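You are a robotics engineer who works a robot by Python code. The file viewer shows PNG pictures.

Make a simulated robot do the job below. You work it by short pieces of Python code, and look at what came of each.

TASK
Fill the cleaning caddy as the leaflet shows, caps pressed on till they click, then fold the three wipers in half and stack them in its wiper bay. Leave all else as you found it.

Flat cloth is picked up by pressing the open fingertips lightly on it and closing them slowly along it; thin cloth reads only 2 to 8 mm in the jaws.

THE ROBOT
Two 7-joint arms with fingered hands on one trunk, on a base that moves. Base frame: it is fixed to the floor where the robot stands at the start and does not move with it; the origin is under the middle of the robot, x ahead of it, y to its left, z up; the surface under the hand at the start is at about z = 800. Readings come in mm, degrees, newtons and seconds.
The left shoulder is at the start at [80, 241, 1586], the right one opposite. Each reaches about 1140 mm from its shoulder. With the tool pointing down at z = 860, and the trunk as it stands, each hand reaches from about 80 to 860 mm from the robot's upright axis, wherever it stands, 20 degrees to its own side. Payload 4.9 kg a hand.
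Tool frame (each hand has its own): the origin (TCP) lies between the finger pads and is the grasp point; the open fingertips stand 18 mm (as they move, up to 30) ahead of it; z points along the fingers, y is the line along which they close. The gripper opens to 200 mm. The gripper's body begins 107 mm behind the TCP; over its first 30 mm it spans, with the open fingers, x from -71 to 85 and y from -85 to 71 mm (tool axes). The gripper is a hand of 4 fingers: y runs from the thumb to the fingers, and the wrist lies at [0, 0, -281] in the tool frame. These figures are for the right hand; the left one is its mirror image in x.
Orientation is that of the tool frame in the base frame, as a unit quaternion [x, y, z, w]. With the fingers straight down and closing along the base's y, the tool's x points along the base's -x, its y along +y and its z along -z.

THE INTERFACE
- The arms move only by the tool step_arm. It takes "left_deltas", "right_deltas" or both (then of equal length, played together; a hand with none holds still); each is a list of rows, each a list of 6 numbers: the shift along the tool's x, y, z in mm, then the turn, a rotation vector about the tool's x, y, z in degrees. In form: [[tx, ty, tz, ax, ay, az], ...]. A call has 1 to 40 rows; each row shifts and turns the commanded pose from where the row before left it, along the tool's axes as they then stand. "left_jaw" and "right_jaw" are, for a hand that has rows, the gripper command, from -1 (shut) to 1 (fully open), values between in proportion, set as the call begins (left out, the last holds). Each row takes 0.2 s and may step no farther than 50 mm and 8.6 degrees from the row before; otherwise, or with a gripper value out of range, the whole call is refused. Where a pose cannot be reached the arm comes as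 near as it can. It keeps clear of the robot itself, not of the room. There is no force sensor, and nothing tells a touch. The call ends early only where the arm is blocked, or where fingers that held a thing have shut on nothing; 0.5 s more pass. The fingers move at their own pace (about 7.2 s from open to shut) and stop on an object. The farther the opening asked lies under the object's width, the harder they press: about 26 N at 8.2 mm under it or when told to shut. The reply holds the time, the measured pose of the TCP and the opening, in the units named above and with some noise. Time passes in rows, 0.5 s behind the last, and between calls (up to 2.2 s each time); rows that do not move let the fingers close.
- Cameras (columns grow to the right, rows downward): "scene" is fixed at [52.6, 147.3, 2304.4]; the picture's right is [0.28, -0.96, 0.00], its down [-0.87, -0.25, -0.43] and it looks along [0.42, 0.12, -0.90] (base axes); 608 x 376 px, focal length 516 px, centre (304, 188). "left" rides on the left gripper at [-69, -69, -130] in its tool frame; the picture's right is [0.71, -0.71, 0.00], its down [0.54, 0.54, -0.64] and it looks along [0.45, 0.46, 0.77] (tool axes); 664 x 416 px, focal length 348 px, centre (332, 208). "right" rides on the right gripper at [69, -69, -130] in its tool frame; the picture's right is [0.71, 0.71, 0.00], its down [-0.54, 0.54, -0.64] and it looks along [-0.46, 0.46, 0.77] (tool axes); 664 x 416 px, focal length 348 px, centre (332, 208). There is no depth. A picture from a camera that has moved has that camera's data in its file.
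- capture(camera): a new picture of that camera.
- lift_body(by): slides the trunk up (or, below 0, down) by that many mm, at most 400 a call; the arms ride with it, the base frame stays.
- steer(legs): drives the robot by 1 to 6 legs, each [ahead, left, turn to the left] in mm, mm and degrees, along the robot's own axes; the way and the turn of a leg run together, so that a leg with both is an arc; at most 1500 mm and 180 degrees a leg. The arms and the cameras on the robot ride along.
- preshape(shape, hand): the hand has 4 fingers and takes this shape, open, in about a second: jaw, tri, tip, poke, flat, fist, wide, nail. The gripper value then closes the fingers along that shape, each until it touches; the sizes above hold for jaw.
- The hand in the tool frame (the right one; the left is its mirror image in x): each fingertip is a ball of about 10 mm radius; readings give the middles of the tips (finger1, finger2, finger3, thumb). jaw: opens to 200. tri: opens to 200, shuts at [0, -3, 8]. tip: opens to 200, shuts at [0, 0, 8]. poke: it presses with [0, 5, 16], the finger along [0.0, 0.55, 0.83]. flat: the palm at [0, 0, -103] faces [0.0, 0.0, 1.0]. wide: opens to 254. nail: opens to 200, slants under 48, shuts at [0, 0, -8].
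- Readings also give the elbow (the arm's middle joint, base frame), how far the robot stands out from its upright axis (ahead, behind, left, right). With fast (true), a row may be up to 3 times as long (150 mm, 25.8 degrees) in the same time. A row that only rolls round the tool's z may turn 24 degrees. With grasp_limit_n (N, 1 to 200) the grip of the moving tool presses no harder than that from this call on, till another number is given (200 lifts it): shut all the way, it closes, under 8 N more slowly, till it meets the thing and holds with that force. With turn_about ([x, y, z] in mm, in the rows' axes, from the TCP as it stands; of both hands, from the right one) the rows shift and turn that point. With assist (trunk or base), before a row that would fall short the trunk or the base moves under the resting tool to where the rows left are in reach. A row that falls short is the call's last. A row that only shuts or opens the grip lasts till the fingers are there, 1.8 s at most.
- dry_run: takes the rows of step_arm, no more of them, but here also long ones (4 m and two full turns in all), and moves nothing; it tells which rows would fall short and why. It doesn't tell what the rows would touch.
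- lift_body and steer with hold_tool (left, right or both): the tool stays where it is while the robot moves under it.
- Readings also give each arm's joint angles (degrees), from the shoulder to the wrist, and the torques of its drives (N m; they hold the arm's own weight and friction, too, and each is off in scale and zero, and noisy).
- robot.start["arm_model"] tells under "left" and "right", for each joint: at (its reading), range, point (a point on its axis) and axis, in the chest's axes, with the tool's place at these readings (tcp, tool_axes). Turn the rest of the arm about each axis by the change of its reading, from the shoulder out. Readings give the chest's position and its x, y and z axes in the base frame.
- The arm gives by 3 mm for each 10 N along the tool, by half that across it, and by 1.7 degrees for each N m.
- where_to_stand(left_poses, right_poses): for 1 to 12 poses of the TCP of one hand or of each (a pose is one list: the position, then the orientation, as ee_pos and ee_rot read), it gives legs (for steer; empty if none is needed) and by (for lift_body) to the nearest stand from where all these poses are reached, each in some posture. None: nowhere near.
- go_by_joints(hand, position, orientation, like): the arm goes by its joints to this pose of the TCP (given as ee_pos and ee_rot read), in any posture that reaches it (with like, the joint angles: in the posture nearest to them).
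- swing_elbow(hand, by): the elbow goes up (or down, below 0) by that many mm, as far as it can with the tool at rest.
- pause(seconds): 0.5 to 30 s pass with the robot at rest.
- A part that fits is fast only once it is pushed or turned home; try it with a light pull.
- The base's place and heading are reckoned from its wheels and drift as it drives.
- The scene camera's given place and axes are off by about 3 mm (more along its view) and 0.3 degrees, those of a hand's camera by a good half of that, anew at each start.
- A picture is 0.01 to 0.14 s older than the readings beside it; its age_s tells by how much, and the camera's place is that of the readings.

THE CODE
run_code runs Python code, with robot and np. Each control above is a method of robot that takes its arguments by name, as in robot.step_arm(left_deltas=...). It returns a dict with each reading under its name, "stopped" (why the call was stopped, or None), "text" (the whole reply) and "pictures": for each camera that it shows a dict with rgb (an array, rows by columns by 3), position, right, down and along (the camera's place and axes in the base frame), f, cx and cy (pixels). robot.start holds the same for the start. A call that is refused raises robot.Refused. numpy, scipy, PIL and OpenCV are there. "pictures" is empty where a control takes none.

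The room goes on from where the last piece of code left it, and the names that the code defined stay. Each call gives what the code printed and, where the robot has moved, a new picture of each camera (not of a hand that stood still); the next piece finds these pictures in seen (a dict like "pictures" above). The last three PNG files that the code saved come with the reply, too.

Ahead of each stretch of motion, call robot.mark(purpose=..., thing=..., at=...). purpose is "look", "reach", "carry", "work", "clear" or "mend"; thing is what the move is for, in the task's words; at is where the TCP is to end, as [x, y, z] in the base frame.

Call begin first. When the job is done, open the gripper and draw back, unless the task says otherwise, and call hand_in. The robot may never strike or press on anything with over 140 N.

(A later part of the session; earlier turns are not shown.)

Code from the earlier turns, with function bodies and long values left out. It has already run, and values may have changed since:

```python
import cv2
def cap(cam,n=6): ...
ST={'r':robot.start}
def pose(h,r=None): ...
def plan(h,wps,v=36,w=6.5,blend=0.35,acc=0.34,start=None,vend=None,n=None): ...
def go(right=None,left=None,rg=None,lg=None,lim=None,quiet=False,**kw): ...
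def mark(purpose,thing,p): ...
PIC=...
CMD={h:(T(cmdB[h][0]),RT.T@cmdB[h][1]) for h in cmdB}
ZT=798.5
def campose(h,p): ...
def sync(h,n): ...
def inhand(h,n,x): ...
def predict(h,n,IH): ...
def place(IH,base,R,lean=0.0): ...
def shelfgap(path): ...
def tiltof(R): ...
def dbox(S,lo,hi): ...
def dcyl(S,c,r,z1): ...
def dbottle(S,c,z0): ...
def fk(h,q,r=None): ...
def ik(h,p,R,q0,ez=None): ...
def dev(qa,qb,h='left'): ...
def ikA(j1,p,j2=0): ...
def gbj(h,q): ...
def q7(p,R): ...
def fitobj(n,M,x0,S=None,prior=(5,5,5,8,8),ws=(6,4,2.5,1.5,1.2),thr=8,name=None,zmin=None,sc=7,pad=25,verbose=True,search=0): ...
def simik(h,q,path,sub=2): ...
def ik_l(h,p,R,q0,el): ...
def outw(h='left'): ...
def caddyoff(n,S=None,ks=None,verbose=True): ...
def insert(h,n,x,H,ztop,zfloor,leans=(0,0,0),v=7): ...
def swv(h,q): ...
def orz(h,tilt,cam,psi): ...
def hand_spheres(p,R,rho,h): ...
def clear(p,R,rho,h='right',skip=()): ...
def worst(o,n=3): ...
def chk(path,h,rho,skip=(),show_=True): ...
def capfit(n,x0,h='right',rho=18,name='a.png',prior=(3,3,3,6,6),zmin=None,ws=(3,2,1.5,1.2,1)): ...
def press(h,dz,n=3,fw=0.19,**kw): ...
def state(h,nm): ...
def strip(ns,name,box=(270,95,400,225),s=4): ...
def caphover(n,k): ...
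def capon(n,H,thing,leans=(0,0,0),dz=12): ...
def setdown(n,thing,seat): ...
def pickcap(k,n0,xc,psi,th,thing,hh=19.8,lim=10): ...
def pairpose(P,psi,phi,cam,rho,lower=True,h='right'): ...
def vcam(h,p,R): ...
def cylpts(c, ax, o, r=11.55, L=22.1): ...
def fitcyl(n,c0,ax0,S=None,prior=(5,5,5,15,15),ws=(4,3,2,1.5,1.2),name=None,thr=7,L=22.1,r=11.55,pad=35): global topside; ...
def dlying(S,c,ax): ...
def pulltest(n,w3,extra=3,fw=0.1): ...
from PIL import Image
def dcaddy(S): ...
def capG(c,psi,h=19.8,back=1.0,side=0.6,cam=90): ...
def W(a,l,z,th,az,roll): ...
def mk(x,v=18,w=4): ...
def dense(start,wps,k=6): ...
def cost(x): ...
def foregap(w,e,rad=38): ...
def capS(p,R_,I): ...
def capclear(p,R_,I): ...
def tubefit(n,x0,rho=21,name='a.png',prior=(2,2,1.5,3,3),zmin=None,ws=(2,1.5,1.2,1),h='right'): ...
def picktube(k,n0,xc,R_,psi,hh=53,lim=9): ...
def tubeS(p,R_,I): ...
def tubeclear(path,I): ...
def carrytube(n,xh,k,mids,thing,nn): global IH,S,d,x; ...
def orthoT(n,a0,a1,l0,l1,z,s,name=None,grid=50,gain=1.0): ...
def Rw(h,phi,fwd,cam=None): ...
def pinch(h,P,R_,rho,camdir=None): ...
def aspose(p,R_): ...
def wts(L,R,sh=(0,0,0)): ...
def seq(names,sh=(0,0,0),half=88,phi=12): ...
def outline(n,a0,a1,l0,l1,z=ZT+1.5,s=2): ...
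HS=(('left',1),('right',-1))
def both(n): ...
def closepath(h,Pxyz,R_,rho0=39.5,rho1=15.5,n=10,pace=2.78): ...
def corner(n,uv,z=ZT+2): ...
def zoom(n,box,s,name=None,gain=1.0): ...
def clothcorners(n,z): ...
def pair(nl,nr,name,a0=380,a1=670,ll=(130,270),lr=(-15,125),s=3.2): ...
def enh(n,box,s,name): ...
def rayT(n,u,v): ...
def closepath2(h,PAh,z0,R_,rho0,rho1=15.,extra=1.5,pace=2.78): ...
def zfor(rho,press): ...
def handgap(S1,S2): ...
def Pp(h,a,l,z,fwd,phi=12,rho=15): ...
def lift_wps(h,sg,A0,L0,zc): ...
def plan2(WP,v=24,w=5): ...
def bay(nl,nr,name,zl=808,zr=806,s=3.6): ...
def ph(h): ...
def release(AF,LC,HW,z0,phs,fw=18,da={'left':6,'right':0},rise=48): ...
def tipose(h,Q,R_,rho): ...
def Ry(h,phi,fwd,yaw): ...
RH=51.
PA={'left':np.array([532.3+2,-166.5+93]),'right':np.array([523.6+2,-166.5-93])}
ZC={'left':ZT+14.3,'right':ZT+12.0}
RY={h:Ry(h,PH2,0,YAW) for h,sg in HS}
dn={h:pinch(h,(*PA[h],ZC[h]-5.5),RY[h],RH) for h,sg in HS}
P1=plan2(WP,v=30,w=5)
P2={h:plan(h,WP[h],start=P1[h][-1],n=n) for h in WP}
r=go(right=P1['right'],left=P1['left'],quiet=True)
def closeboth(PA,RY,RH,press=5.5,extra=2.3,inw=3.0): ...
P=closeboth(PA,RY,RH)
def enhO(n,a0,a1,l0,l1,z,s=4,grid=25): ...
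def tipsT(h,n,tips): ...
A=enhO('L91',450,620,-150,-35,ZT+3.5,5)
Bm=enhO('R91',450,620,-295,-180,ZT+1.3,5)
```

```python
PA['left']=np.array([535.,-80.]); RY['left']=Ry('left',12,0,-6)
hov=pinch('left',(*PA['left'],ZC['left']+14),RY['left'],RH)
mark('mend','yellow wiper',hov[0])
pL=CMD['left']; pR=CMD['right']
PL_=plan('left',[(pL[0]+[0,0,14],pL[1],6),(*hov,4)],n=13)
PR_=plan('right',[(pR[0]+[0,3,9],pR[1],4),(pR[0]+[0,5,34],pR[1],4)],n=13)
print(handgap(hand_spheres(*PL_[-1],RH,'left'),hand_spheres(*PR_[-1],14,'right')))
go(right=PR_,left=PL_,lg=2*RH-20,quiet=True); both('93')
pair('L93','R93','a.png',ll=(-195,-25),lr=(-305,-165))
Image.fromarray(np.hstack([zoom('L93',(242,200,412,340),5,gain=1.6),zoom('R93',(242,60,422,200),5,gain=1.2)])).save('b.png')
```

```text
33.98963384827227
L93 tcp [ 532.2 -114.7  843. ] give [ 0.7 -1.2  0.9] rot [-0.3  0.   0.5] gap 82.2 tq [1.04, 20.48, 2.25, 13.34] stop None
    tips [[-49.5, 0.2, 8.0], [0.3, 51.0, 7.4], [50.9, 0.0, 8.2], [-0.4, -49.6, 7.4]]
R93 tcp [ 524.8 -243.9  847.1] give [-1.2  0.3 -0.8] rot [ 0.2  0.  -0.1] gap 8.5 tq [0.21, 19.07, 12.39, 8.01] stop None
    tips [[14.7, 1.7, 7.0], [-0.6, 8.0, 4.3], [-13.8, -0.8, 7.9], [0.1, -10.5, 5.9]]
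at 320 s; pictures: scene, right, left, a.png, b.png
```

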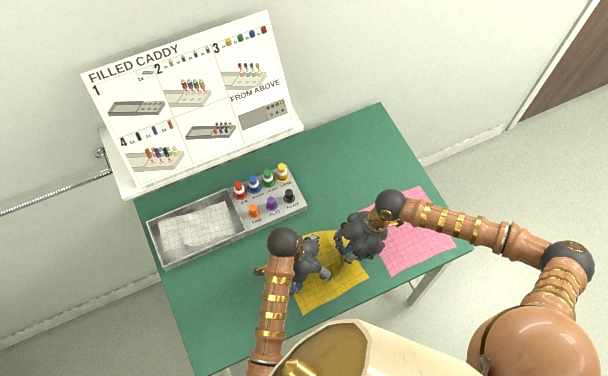

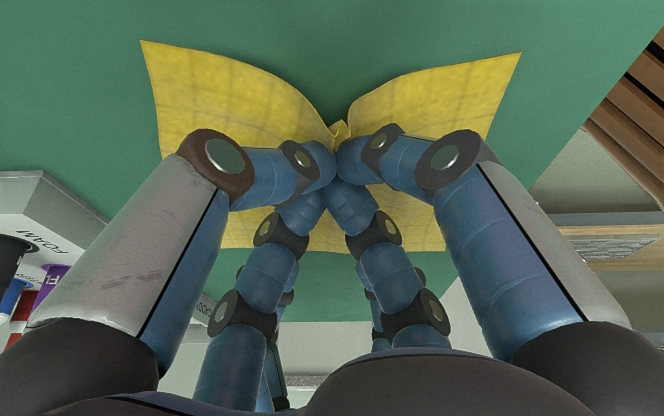

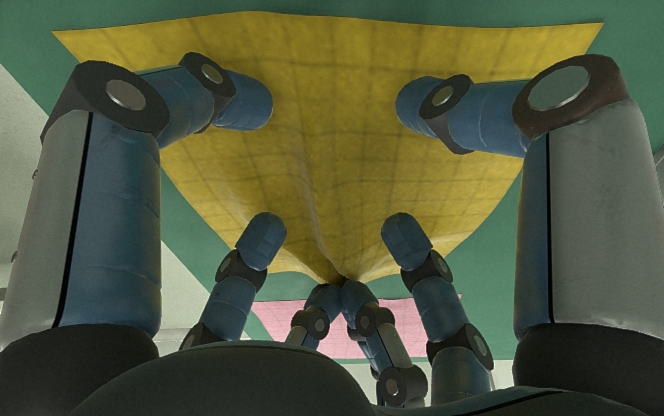

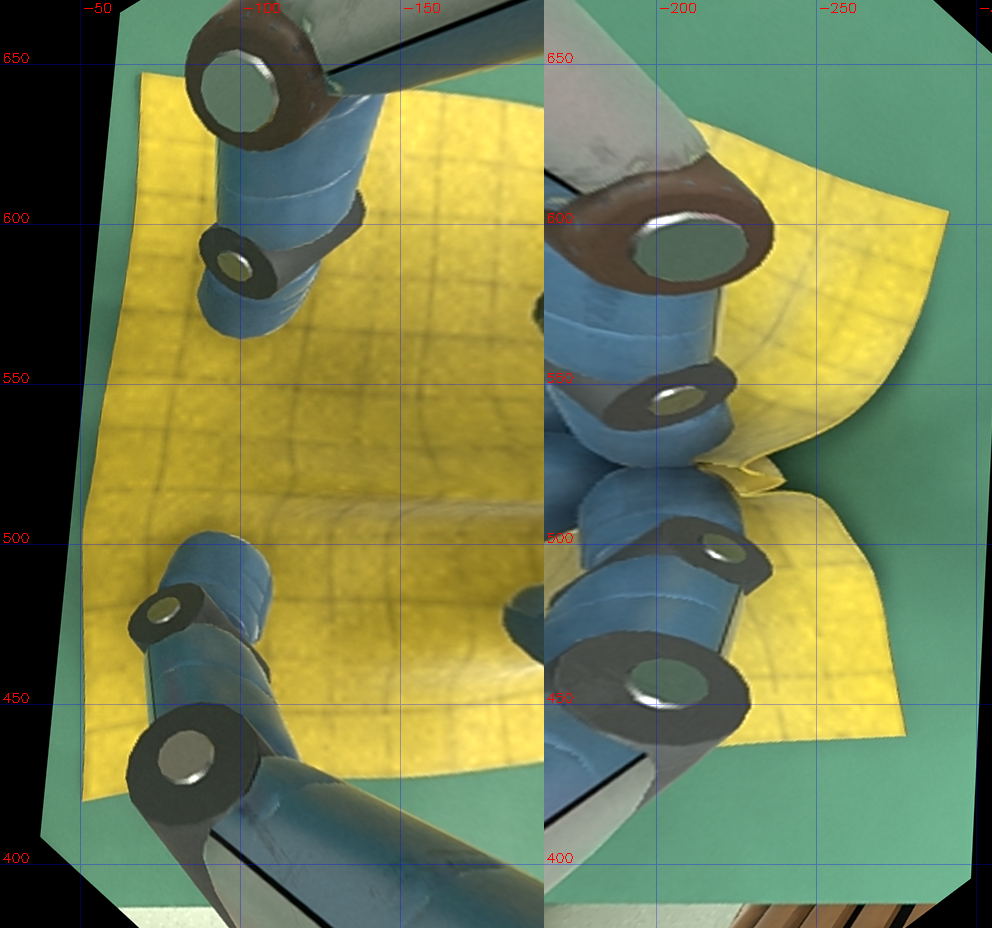

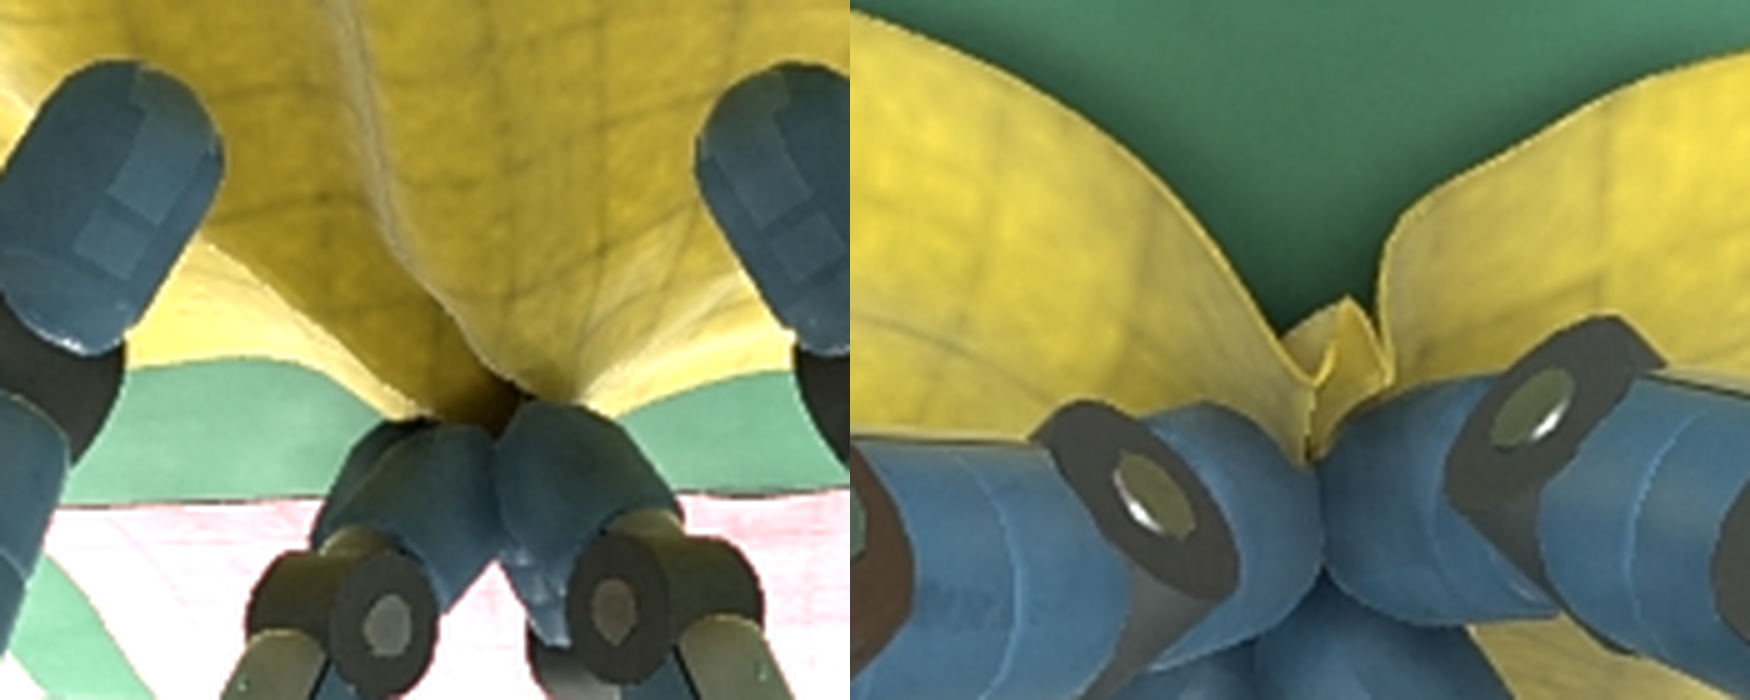

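```python
sync('left','L93'); PA['left']=np.array([535.,-78.]); R_=RY['left']
def stroke(h,PAh,R_,rho0,rho1,press,extra,inw=0):
    sg=1 if h=='left' else -1; n=int(np.ceil((rho0-rho1)/2.78))
    return [pinch(h,(PAh[0],PAh[1]-sg*inw*((i+1)/n)**2,ZC[h]-press-extra*min(1,(i+1)/3)),R_,max(rho1,rho0-2.78*(i+1))) for i in range(n)]
r1=38.
P=[pinch('left',(*PA['left'],ZC['left']+dz),R_,max(r1,RH-2.78*(i+1))) for i,dz in enumerate((13,12,11,10,8,5,1,-3,-6,-7))]
mark('mend','yellow wiper',P[-1][0]); go(left=P,lg=2*r1-20,quiet=True); state('left','L94'); print(ST['r']['left_fingertips'])
mark('work','yellow wiper',P[-1][0]); go(left=stroke('left',PA['left'],R_,r1,21,7,2.5),lg=30,quiet=True); state('left','L95'); print(ST['r']['left_fingertips'])
Image.fromarray(np.hstack([orthoT(n,390,670,-165,-25,ZT+4,3.2,gain=1.5) for n in ('L94','L95')])).save('a.png')
```

```text
L94 tcp [ 534.3 -102.5  825.1] give [1.9 0.  5.9] rot [ 0.6 -0.6  0. ] gap 56.4 tq [-0.03, 14.85, 1.88, 7.67] stop None
[[-36.5, 0.7, 7.8], [-0.4, 37.0, 7.4], [37.4, -0.4, 8.1], [-0.3, -35.8, 6.7]]
L95 tcp [534.1 -93.3 817.7] give [ 0.4 -2.5  3.5] rot [ 0.1 -0.3 -0.2] gap 26.0 tq [2.84, 14.34, 3.19, 10.0] stop None
[[-14.8, 0.2, 2.5], [0.0, 17.7, 6.8], [17.6, -0.3, 6.5], [-0.1, -12.3, 3.4]]
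at 324 s; pictures: scene, left, a.png
```

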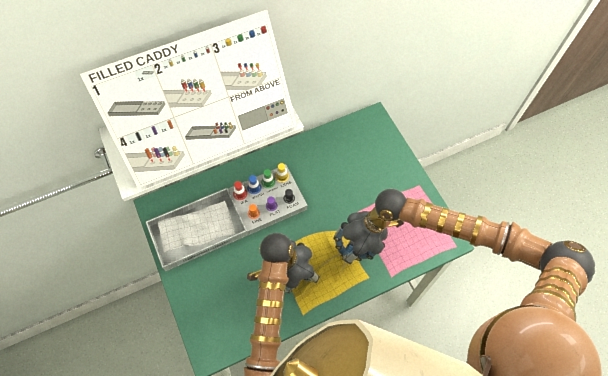

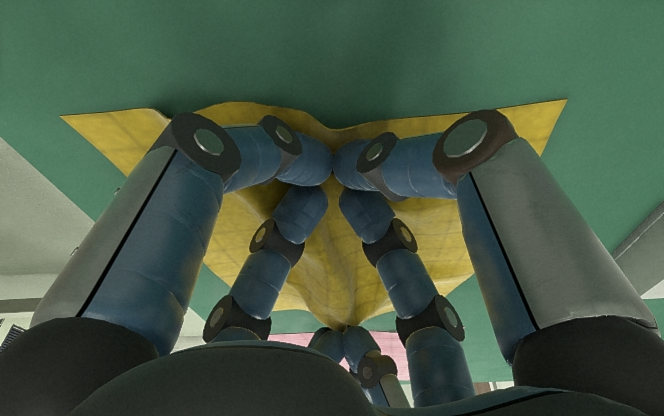

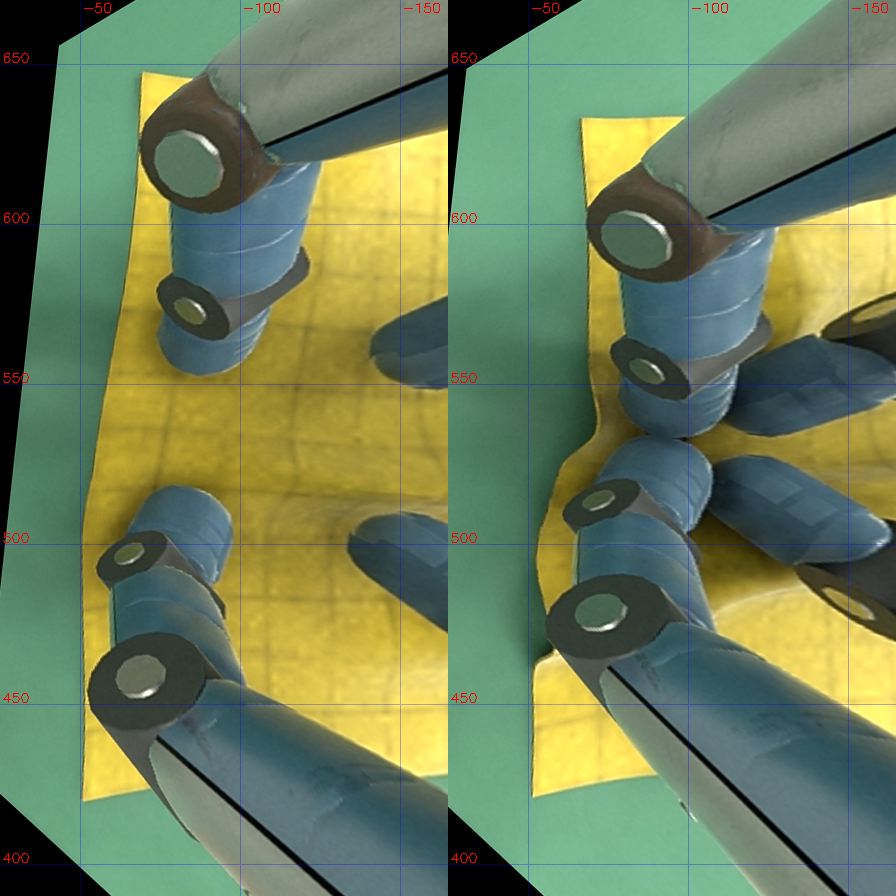

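```python
PA['left']=np.array([530.,-95.]); RY['left']=Ry('left',14,0,-3)
hov=pinch('left',(*PA['left'],ZC['left']+20),RY['left'],RH); pL=CMD['left']; pR=CMD['right']
mark('mend','yellow wiper',hov[0])
PL_=plan('left',[(pL[0]+[0,0,18],pL[1],6),(*hov,4)],n=12); PR_=plan('right',[(pR[0]+[0,4,26],pR[1],4)],n=12)
hg=handgap(hand_spheres(*PL_[-1],RH,'left'),hand_spheres(*PR_[-1],14,'right')); print(hg)
if hg>12:
    go(right=PR_,left=PL_,lg=2*RH-20,quiet=True); both('96')
    pair('L96','R96','a.png',ll=(-215,-25),lr=(-305,-165))
    PIC['S96']=(cap('scene',8),'scene',True); zoom('S96',(250,200,400,330),7,'b.png')
```

```text
23.924193974237355
L96 tcp [ 529.1 -128.2  849.2] give [ 0.8 -0.2 -0.1] rot [ 0.1 -0.2 -0.3] gap 82.3 tq [0.78, 20.57, 2.12, 13.54] stop None
    tips [[-50.6, 0.1, 8.0], [-0.4, 49.8, 7.6], [50.9, -0.5, 8.3], [-0.2, -51.1, 7.4]]
R96 tcp [ 525.  -240.4  873. ] give [-1.  -0.1 -0.9] rot [ 0.2  0.  -0.1] gap 8.5 tq [0.85, 19.68, 13.11, 6.95] stop None
    tips [[14.8, 0.7, 6.9], [-0.6, 8.0, 4.3], [-13.8, -0.8, 7.9], [0.1, -10.5, 5.9]]
at 327 s; pictures: scene, right, left, a.png, b.png
```

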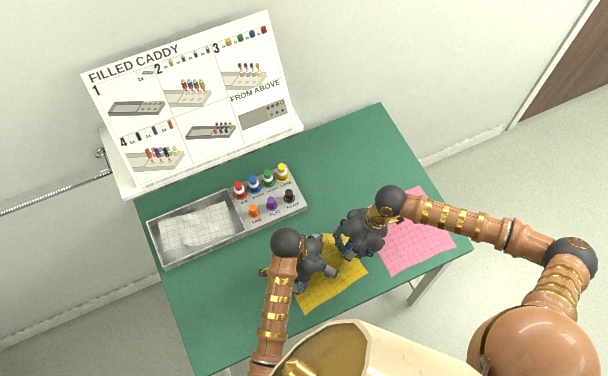

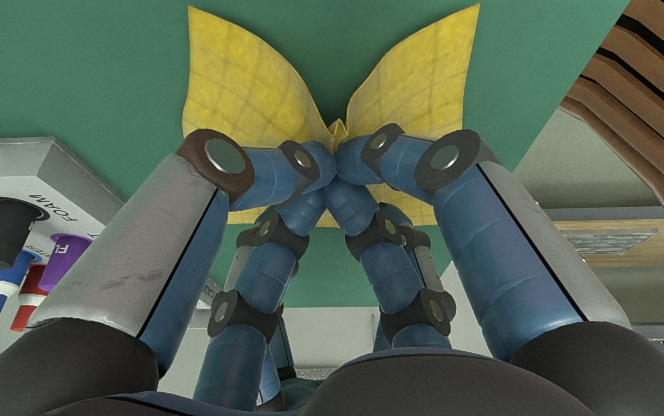

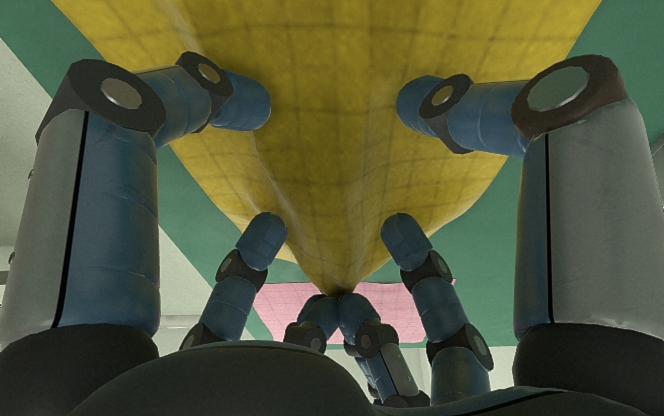

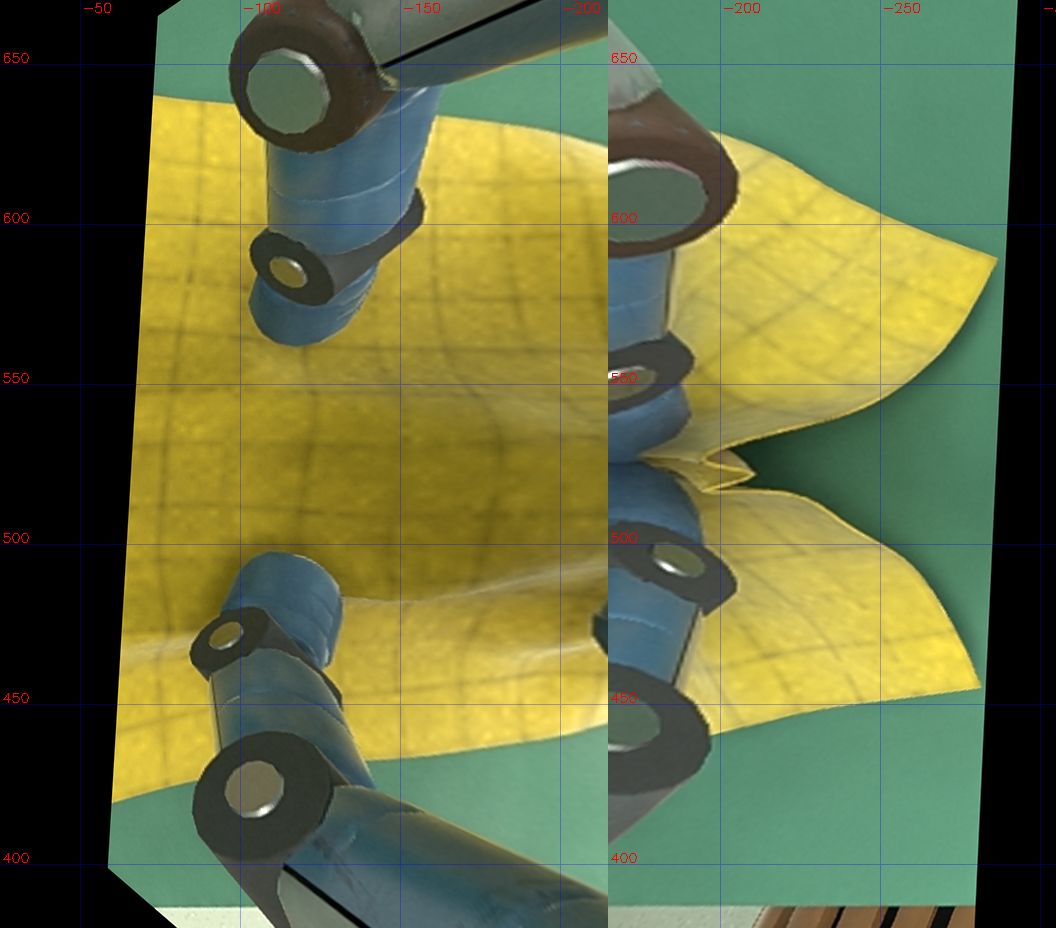

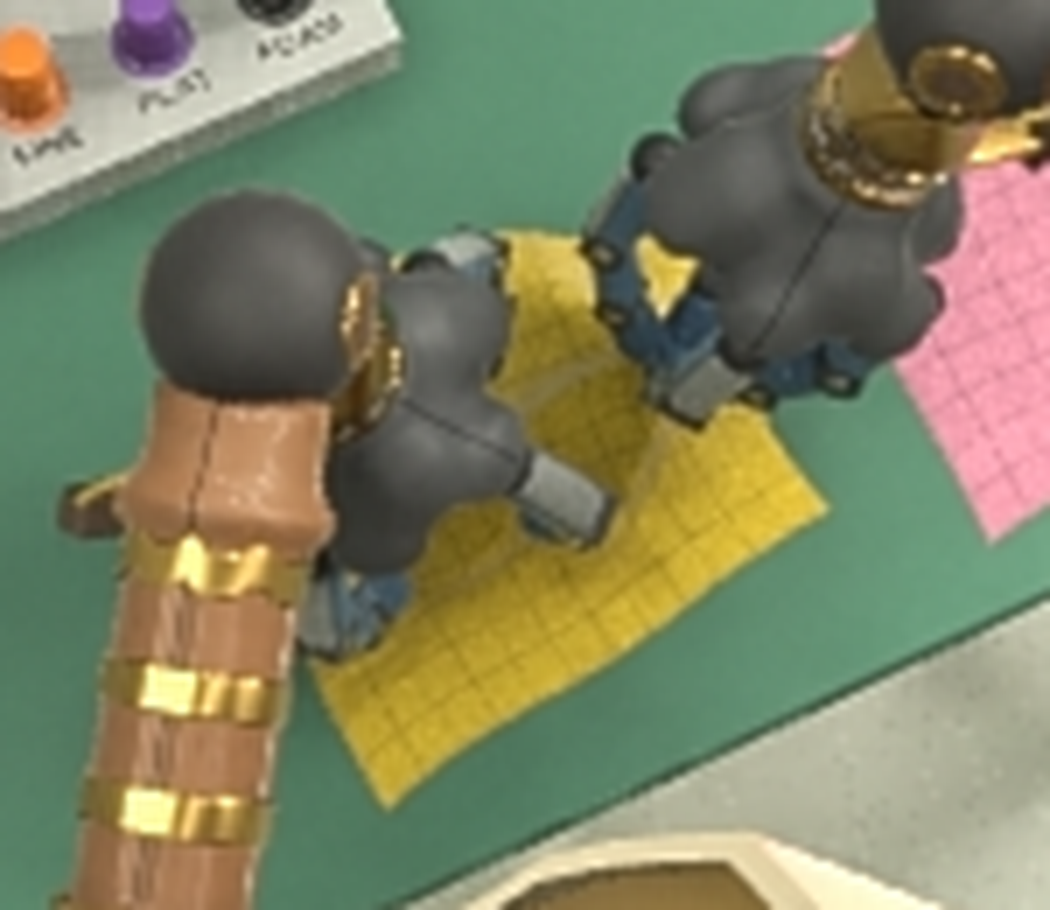

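```python
sync('left','L96'); PA['left']=np.array([528.5,-88.]); R_=RY['left']; r1=56.
dn_=pinch('left',(*PA['left'],ZC['left']-6.5),R_,r1)
P=plan('left',[(dn_[0]+[0,0,15],R_,6),(*dn_,6)],n=7)
hg=handgap(hand_spheres(*dn_,r1,'left'),hand_spheres(*CMD['right'],14,'right')); print(hg)
if hg>10:
    go(left=P,lg=2*r1-20,quiet=True); state('left','L97'); print(ST['r']['left_fingertips'])
    A=enhO('L97',410,650,-170,-50,ZT+4,4)
    for X in tipsT('left','L97',[ST['r']['left_fingertips'][i] for i in (0,3)]): print(X.round(1)); cv2.drawMarker(A,(int((-50-X[1])*4),int((650-X[0])*4)),(0,160,0),0,24,2)
    Image.fromarray(np.hstack([A,orthoT('L97',410,650,-170,-50,ZT+4,4,gain=1.5)])).save('a.png')
```

```text
31.12040777485707
L97 tcp [ 526.7 -124.4  829.1] give [ 0.1 -0.   5.4] rot [ 0.9 -0.4  0.2] gap 92.0 tq [0.64, 14.29, 1.51, 7.7] stop None
[[-55.5, 0.6, 7.3], [0.3, 56.6, 8.2], [55.9, 0.5, 8.0], [0.6, -53.3, 7.8]]
[489.  -86.4 812.9]
[566.6 -91.8 813.2]
at 329 s; pictures: scene, left, a.png
```

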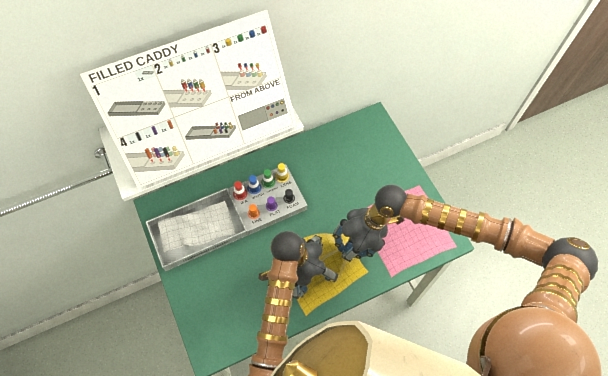

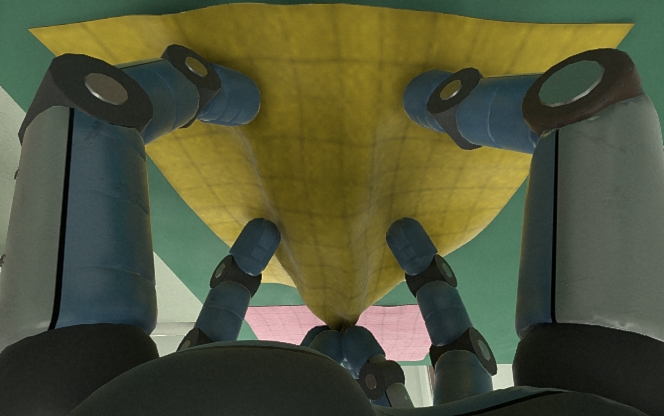

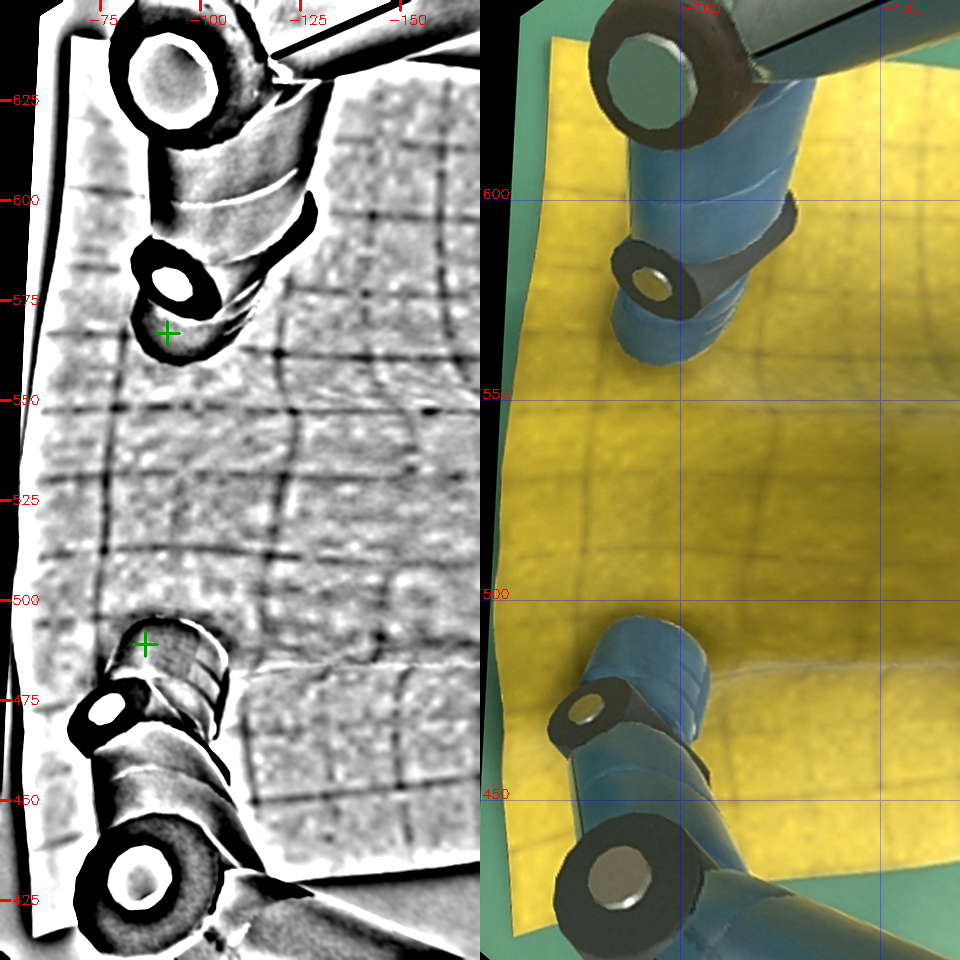

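```python
import inspect
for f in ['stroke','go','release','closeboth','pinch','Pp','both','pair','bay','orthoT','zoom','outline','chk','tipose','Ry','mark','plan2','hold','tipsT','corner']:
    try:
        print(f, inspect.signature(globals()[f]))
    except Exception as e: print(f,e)
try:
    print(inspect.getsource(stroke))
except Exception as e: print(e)
print(PA, r1, pose('left'), pose('right'))
print(state())
```

```text
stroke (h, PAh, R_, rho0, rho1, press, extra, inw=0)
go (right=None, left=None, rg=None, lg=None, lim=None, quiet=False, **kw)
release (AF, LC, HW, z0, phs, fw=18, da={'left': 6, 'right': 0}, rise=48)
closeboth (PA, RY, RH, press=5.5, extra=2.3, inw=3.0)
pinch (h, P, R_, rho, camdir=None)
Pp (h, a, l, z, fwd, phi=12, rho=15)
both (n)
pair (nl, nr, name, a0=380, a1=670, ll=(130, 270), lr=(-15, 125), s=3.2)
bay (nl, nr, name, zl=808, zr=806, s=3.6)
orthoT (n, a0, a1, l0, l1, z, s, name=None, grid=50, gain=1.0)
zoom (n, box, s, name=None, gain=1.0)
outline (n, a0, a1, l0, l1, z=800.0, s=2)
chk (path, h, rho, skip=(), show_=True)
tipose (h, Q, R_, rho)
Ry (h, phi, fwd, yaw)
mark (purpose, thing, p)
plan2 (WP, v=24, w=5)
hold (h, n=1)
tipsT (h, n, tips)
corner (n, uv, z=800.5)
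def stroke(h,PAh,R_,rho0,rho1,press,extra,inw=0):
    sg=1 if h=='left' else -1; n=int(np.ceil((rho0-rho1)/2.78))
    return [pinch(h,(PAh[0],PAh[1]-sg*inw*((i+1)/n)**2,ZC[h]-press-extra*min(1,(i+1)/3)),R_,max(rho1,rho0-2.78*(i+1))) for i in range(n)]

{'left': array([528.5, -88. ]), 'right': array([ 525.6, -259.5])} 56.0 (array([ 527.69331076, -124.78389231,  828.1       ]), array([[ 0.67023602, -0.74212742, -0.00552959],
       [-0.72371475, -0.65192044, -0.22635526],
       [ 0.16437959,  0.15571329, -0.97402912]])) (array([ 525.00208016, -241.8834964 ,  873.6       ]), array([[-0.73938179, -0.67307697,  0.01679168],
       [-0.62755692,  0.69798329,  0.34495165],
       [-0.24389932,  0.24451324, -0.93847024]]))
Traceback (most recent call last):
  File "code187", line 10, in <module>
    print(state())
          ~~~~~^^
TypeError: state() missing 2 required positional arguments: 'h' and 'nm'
at 329 s; pictures: none, as the robot has not moved
```

```python
mark('work','yellow wiper',pinch('left',(528.5,-91,ZC['left']-9),R_,15)[0])
go(left=stroke('left',PA['left'],R_,56,15,6.5,2.5,inw=3),lg=5,lim=200)
```

```text
STOPPED stopped in row 15 (right hand): the held thing left the tool; the commanded pose is now the measured one
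clock: 332.5
left_ee_pos: [473.4, 260.2, 820.3]
left_ee_rot: [0.99, -0.072, 0.084, 0.092]
left_finger_gap: 8.7
left_shape: jaw
left_fingertips: [[-11.5, 1.4, 7.8], [-1.8, 12.7, 8.7], [11.2, -2.6, 8.0], [0.1, -12.1, 6.1]]
left_joint angles: [-29.8, 9.3, -1.6, 94.5, 12.7, -96.2, -104.4]
left_joint torques: [1.21, 18.1, 2.29, 12.96, -0.41, 0.28, 0.45]
left_elbow: [20.0, 255.0, 1035.0]
right_ee_pos: [558.0, 152.0, 873.7]
right_ee_rot: [-0.646, 0.743, 0.175, 0.012]
right_finger_gap: 4.9
right_shape: jaw
right_fingertips: [[13.1, 0.1, 9.0], [-0.2, 13.5, 7.8], [-14.2, -0.6, 9.1], [0.4, -12.0, 7.8]]
r
clock 332.5 stopped stopped in row 15 (right hand): the held thing left the tool; the commanded pose is now the measured one chest z 1469.8
left: p [ 530.1 -103.8  820.3] zax [-0.007 -0.247 -0.969] gap 8.7 wrist [ 532.  -34. 1093.] elbow [ 179.  183. 1035.] q [-29.8, 9.3, -1.6, 94.5, 12.7, -96.2, -104.4] | err [0. 0. 0.] rot [0. 0. 0.]
at 333 s; pictures: scene, right, left
```

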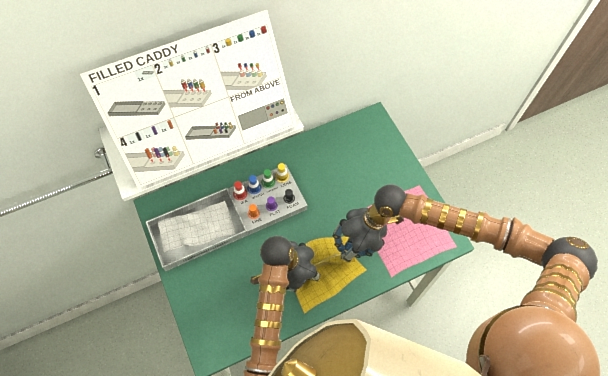

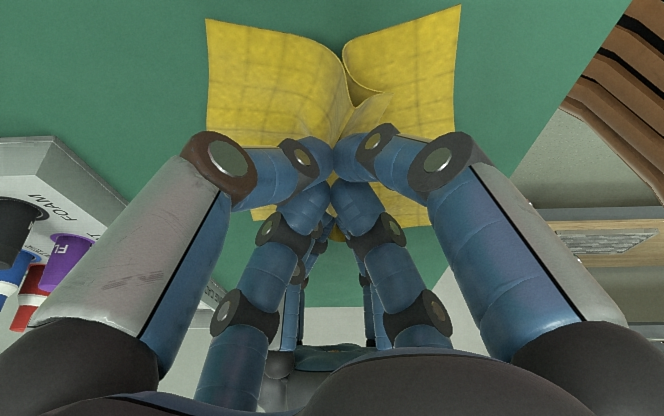

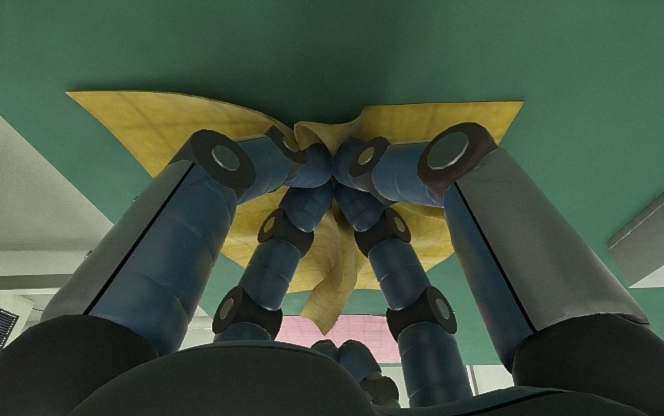

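```python
sync() if len(inspect.signature(sync).parameters)==0 else [sync(h) for h in ('left','right')]
both('y20')
PIC['Sy20']=(cap('scene',6),'scene',True)
zoom('Ly20',(0,40,664,400),2,'a.png',1.6); zoom('Ry20',(140,0,530,280),3,'b.png',1.2); zoom('Sy20',(260,190,420,330),6,'c.png')
print(CMD)
```

```text
Traceback (most recent call last):
  File "code189", line 1, in <module>
    sync() if len(inspect.signature(sync).parameters)==0 else [sync(h) for h in ('left','right')]
                                                               ~~~~^^^
TypeError: sync() missing 1 required positional argument: 'n'
at 333 s; pictures: none, as the robot has not moved
```

```python
both('y20')
PIC['Sy20']=(cap('scene',6),'scene',True)
zoom('Ly20',(0,40,664,400),2,'a.png',1.6); zoom('Ry20',(140,0,530,280),3,'b.png',1.2); zoom('Sy20',(260,190,420,330),6,'c.png')
print(CMD)
```

```text
Ly20 tcp [ 528.5 -103.7  821.8] give [-1.7  0.   1.5] rot [ 0.  -0.   0.1] gap 8.7 tq [1.21, 18.1, 2.29, 12.96] stop stopped in row 15 (right hand): the held thing left the tool; the commanded pose is now the measured one
    tips [[-11.5, 1.4, 7.8], [-1.8, 12.7, 8.7], [11.2, -2.6, 8.0], [0.1, -12.1, 6.1]]
Ry20 tcp [ 525.  -240.4  873. ] give [-0.9 -0.1 -0.9] rot [ 0.2  0.  -0.1] gap 4.9 tq [1.24, 20.13, 12.86, 7.55] stop stopped in row 15 (right hand): the held thing left the tool; the commanded pose is now the measured one
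    tips [[13.1, 0.1, 9.0], [-0.2, 13.5, 7.8], [-14.2, -0.6, 9.1], [0.4, -12.0, 7.8]]
{'left': (array([ 530.13663425, -103.76294632,  820.3       ]), array([[ 0.66732062, -0.74473733, -0.00703633],
       [-0.72283492, -0.64536114, -0.2470196 ],
       [ 0.17942374,  0.16992738, -0.96898494]])), 'right': (array([ 525.94061658, -240.27724286,  873.84521241]), array([[-0.7376223 , -0.67502131,  0.01611136],
       [-0.6304161 ,  0.69703468,  0.34164046],
       [-0.24184476,  0.24184476, -0.93969262]]))}
at 333 s; pictures: a.png, b.png, c.png
```

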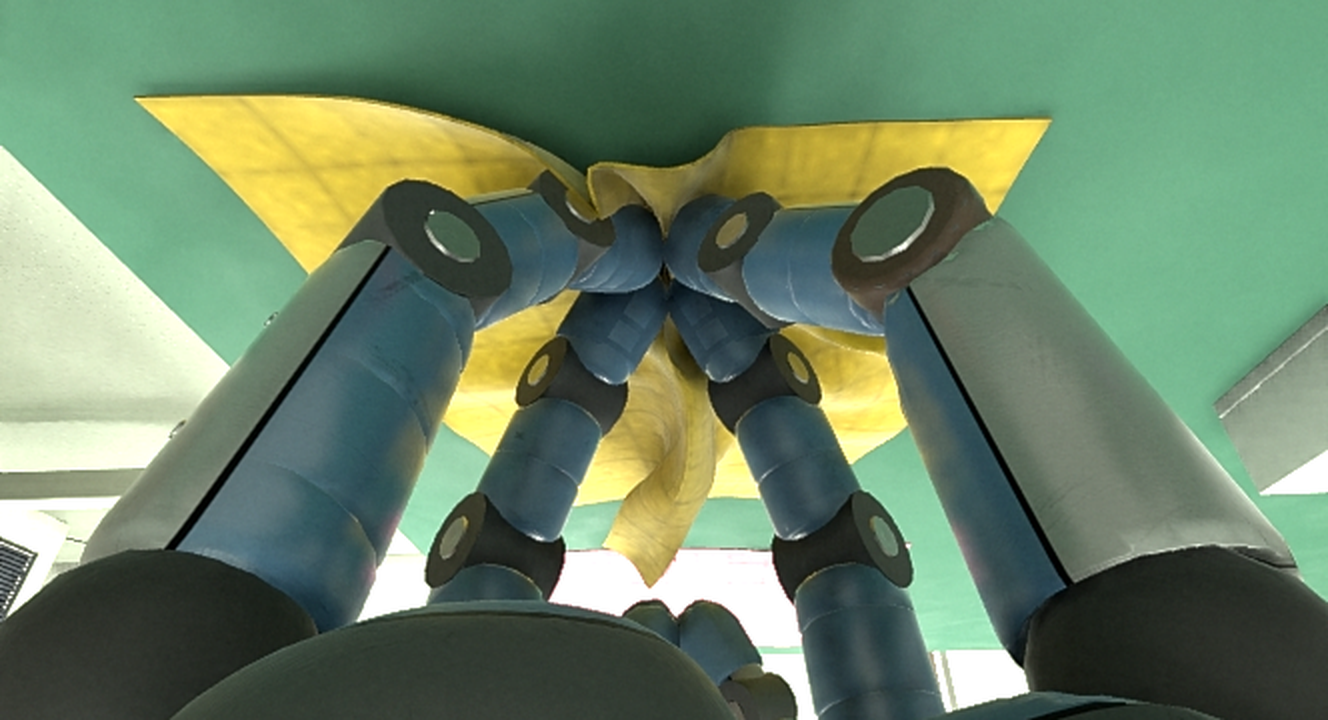

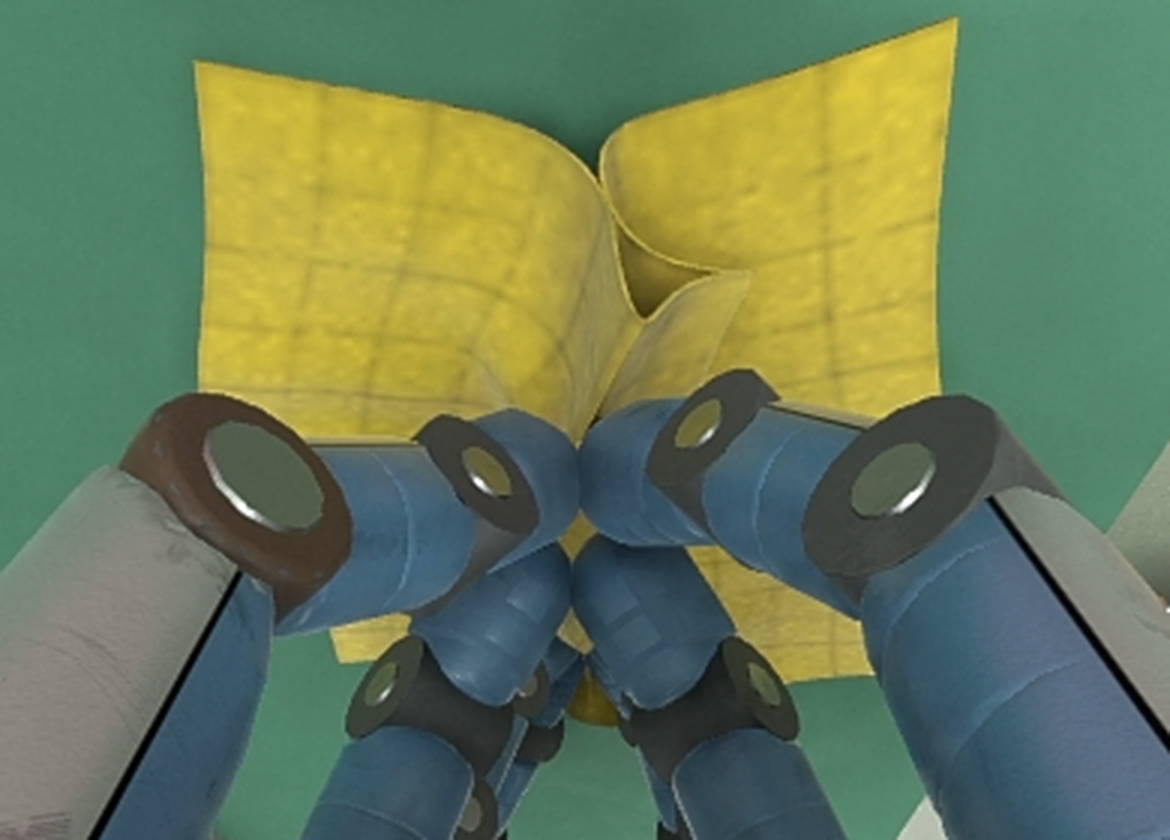

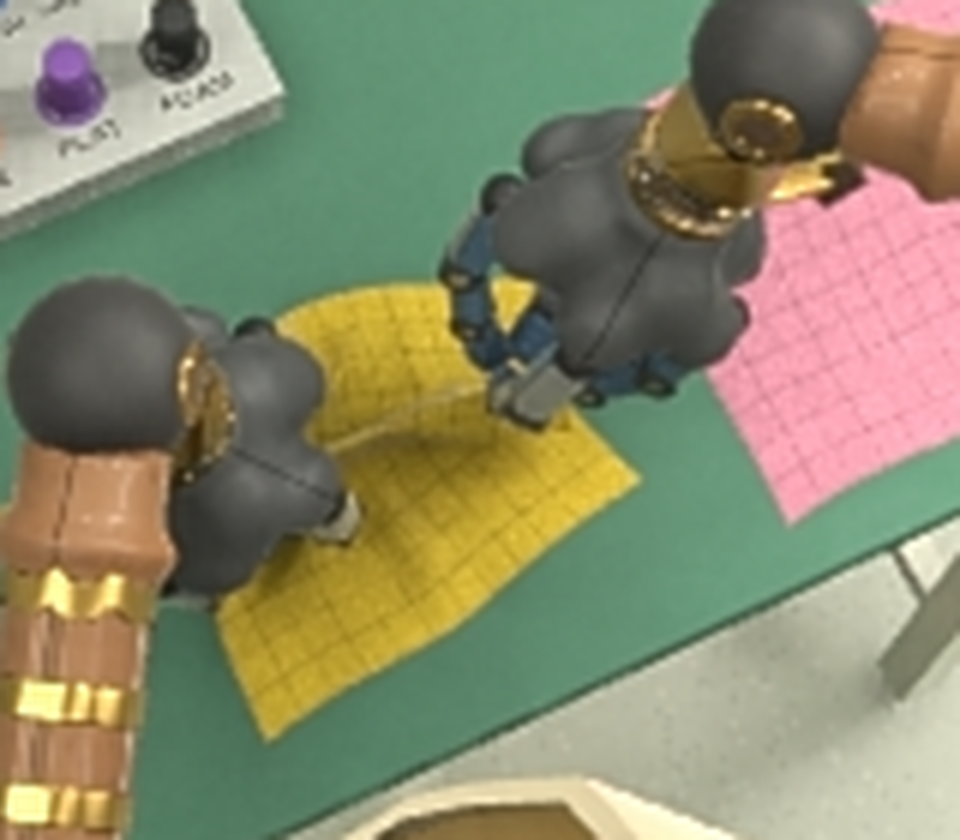

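```python
for n,uv in (('Ly20',(67.5,88.5+0)),('Ly20',(525,100)),('Ry20',(205,20.5)),('Ry20',(459,6))):
    print(n,uv,corner(n,uv))
print(tipsT('left','Ly20',ST['r']['left_fingertips']))
print(tipsT('right','Ry20',ST['r']['right_fingertips']))
Image.fromarray(orthoT('Sy20',380,680,-360,-20,ZT+2,3,gain=1.0)).save('a.png')
Image.fromarray(orthoT('Ry20',400,660,-340,-160,ZT+2,4.5,gain=1.2,grid=25)).save('b.png')
Image.fromarray(orthoT('Ly20',400,660,-200,-20,ZT+4,4.5,gain=1.6,grid=25)).save('c.png')
```

```text
Ly20 (67.5, 88.5) [421.6 -58.7 800.5]
Ly20 (525, 100) [611.6 -75.4 800.5]
Ry20 (205, 20.5) [ 584.3 -279.2  800.5]
Ry20 (459, 6) [ 464.6 -280.6  800.5]
[[ 519.68114761  -98.25995339  812.37024748]
 [ 517.74686694 -112.79022602  815.14868869]
 [ 537.82059066 -112.11893522  815.56700027]
 [ 537.48667356  -97.49441141  813.81149385]]
[[ 515.4295992  -245.42877038  861.34882899]
 [ 516.20777799 -228.14065103  868.99116941]
 [ 536.07212705 -228.73168677  867.7428452 ]
 [ 532.94427445 -246.30337449  862.61816678]]
at 333 s; pictures: a.png, b.png, c.png
```

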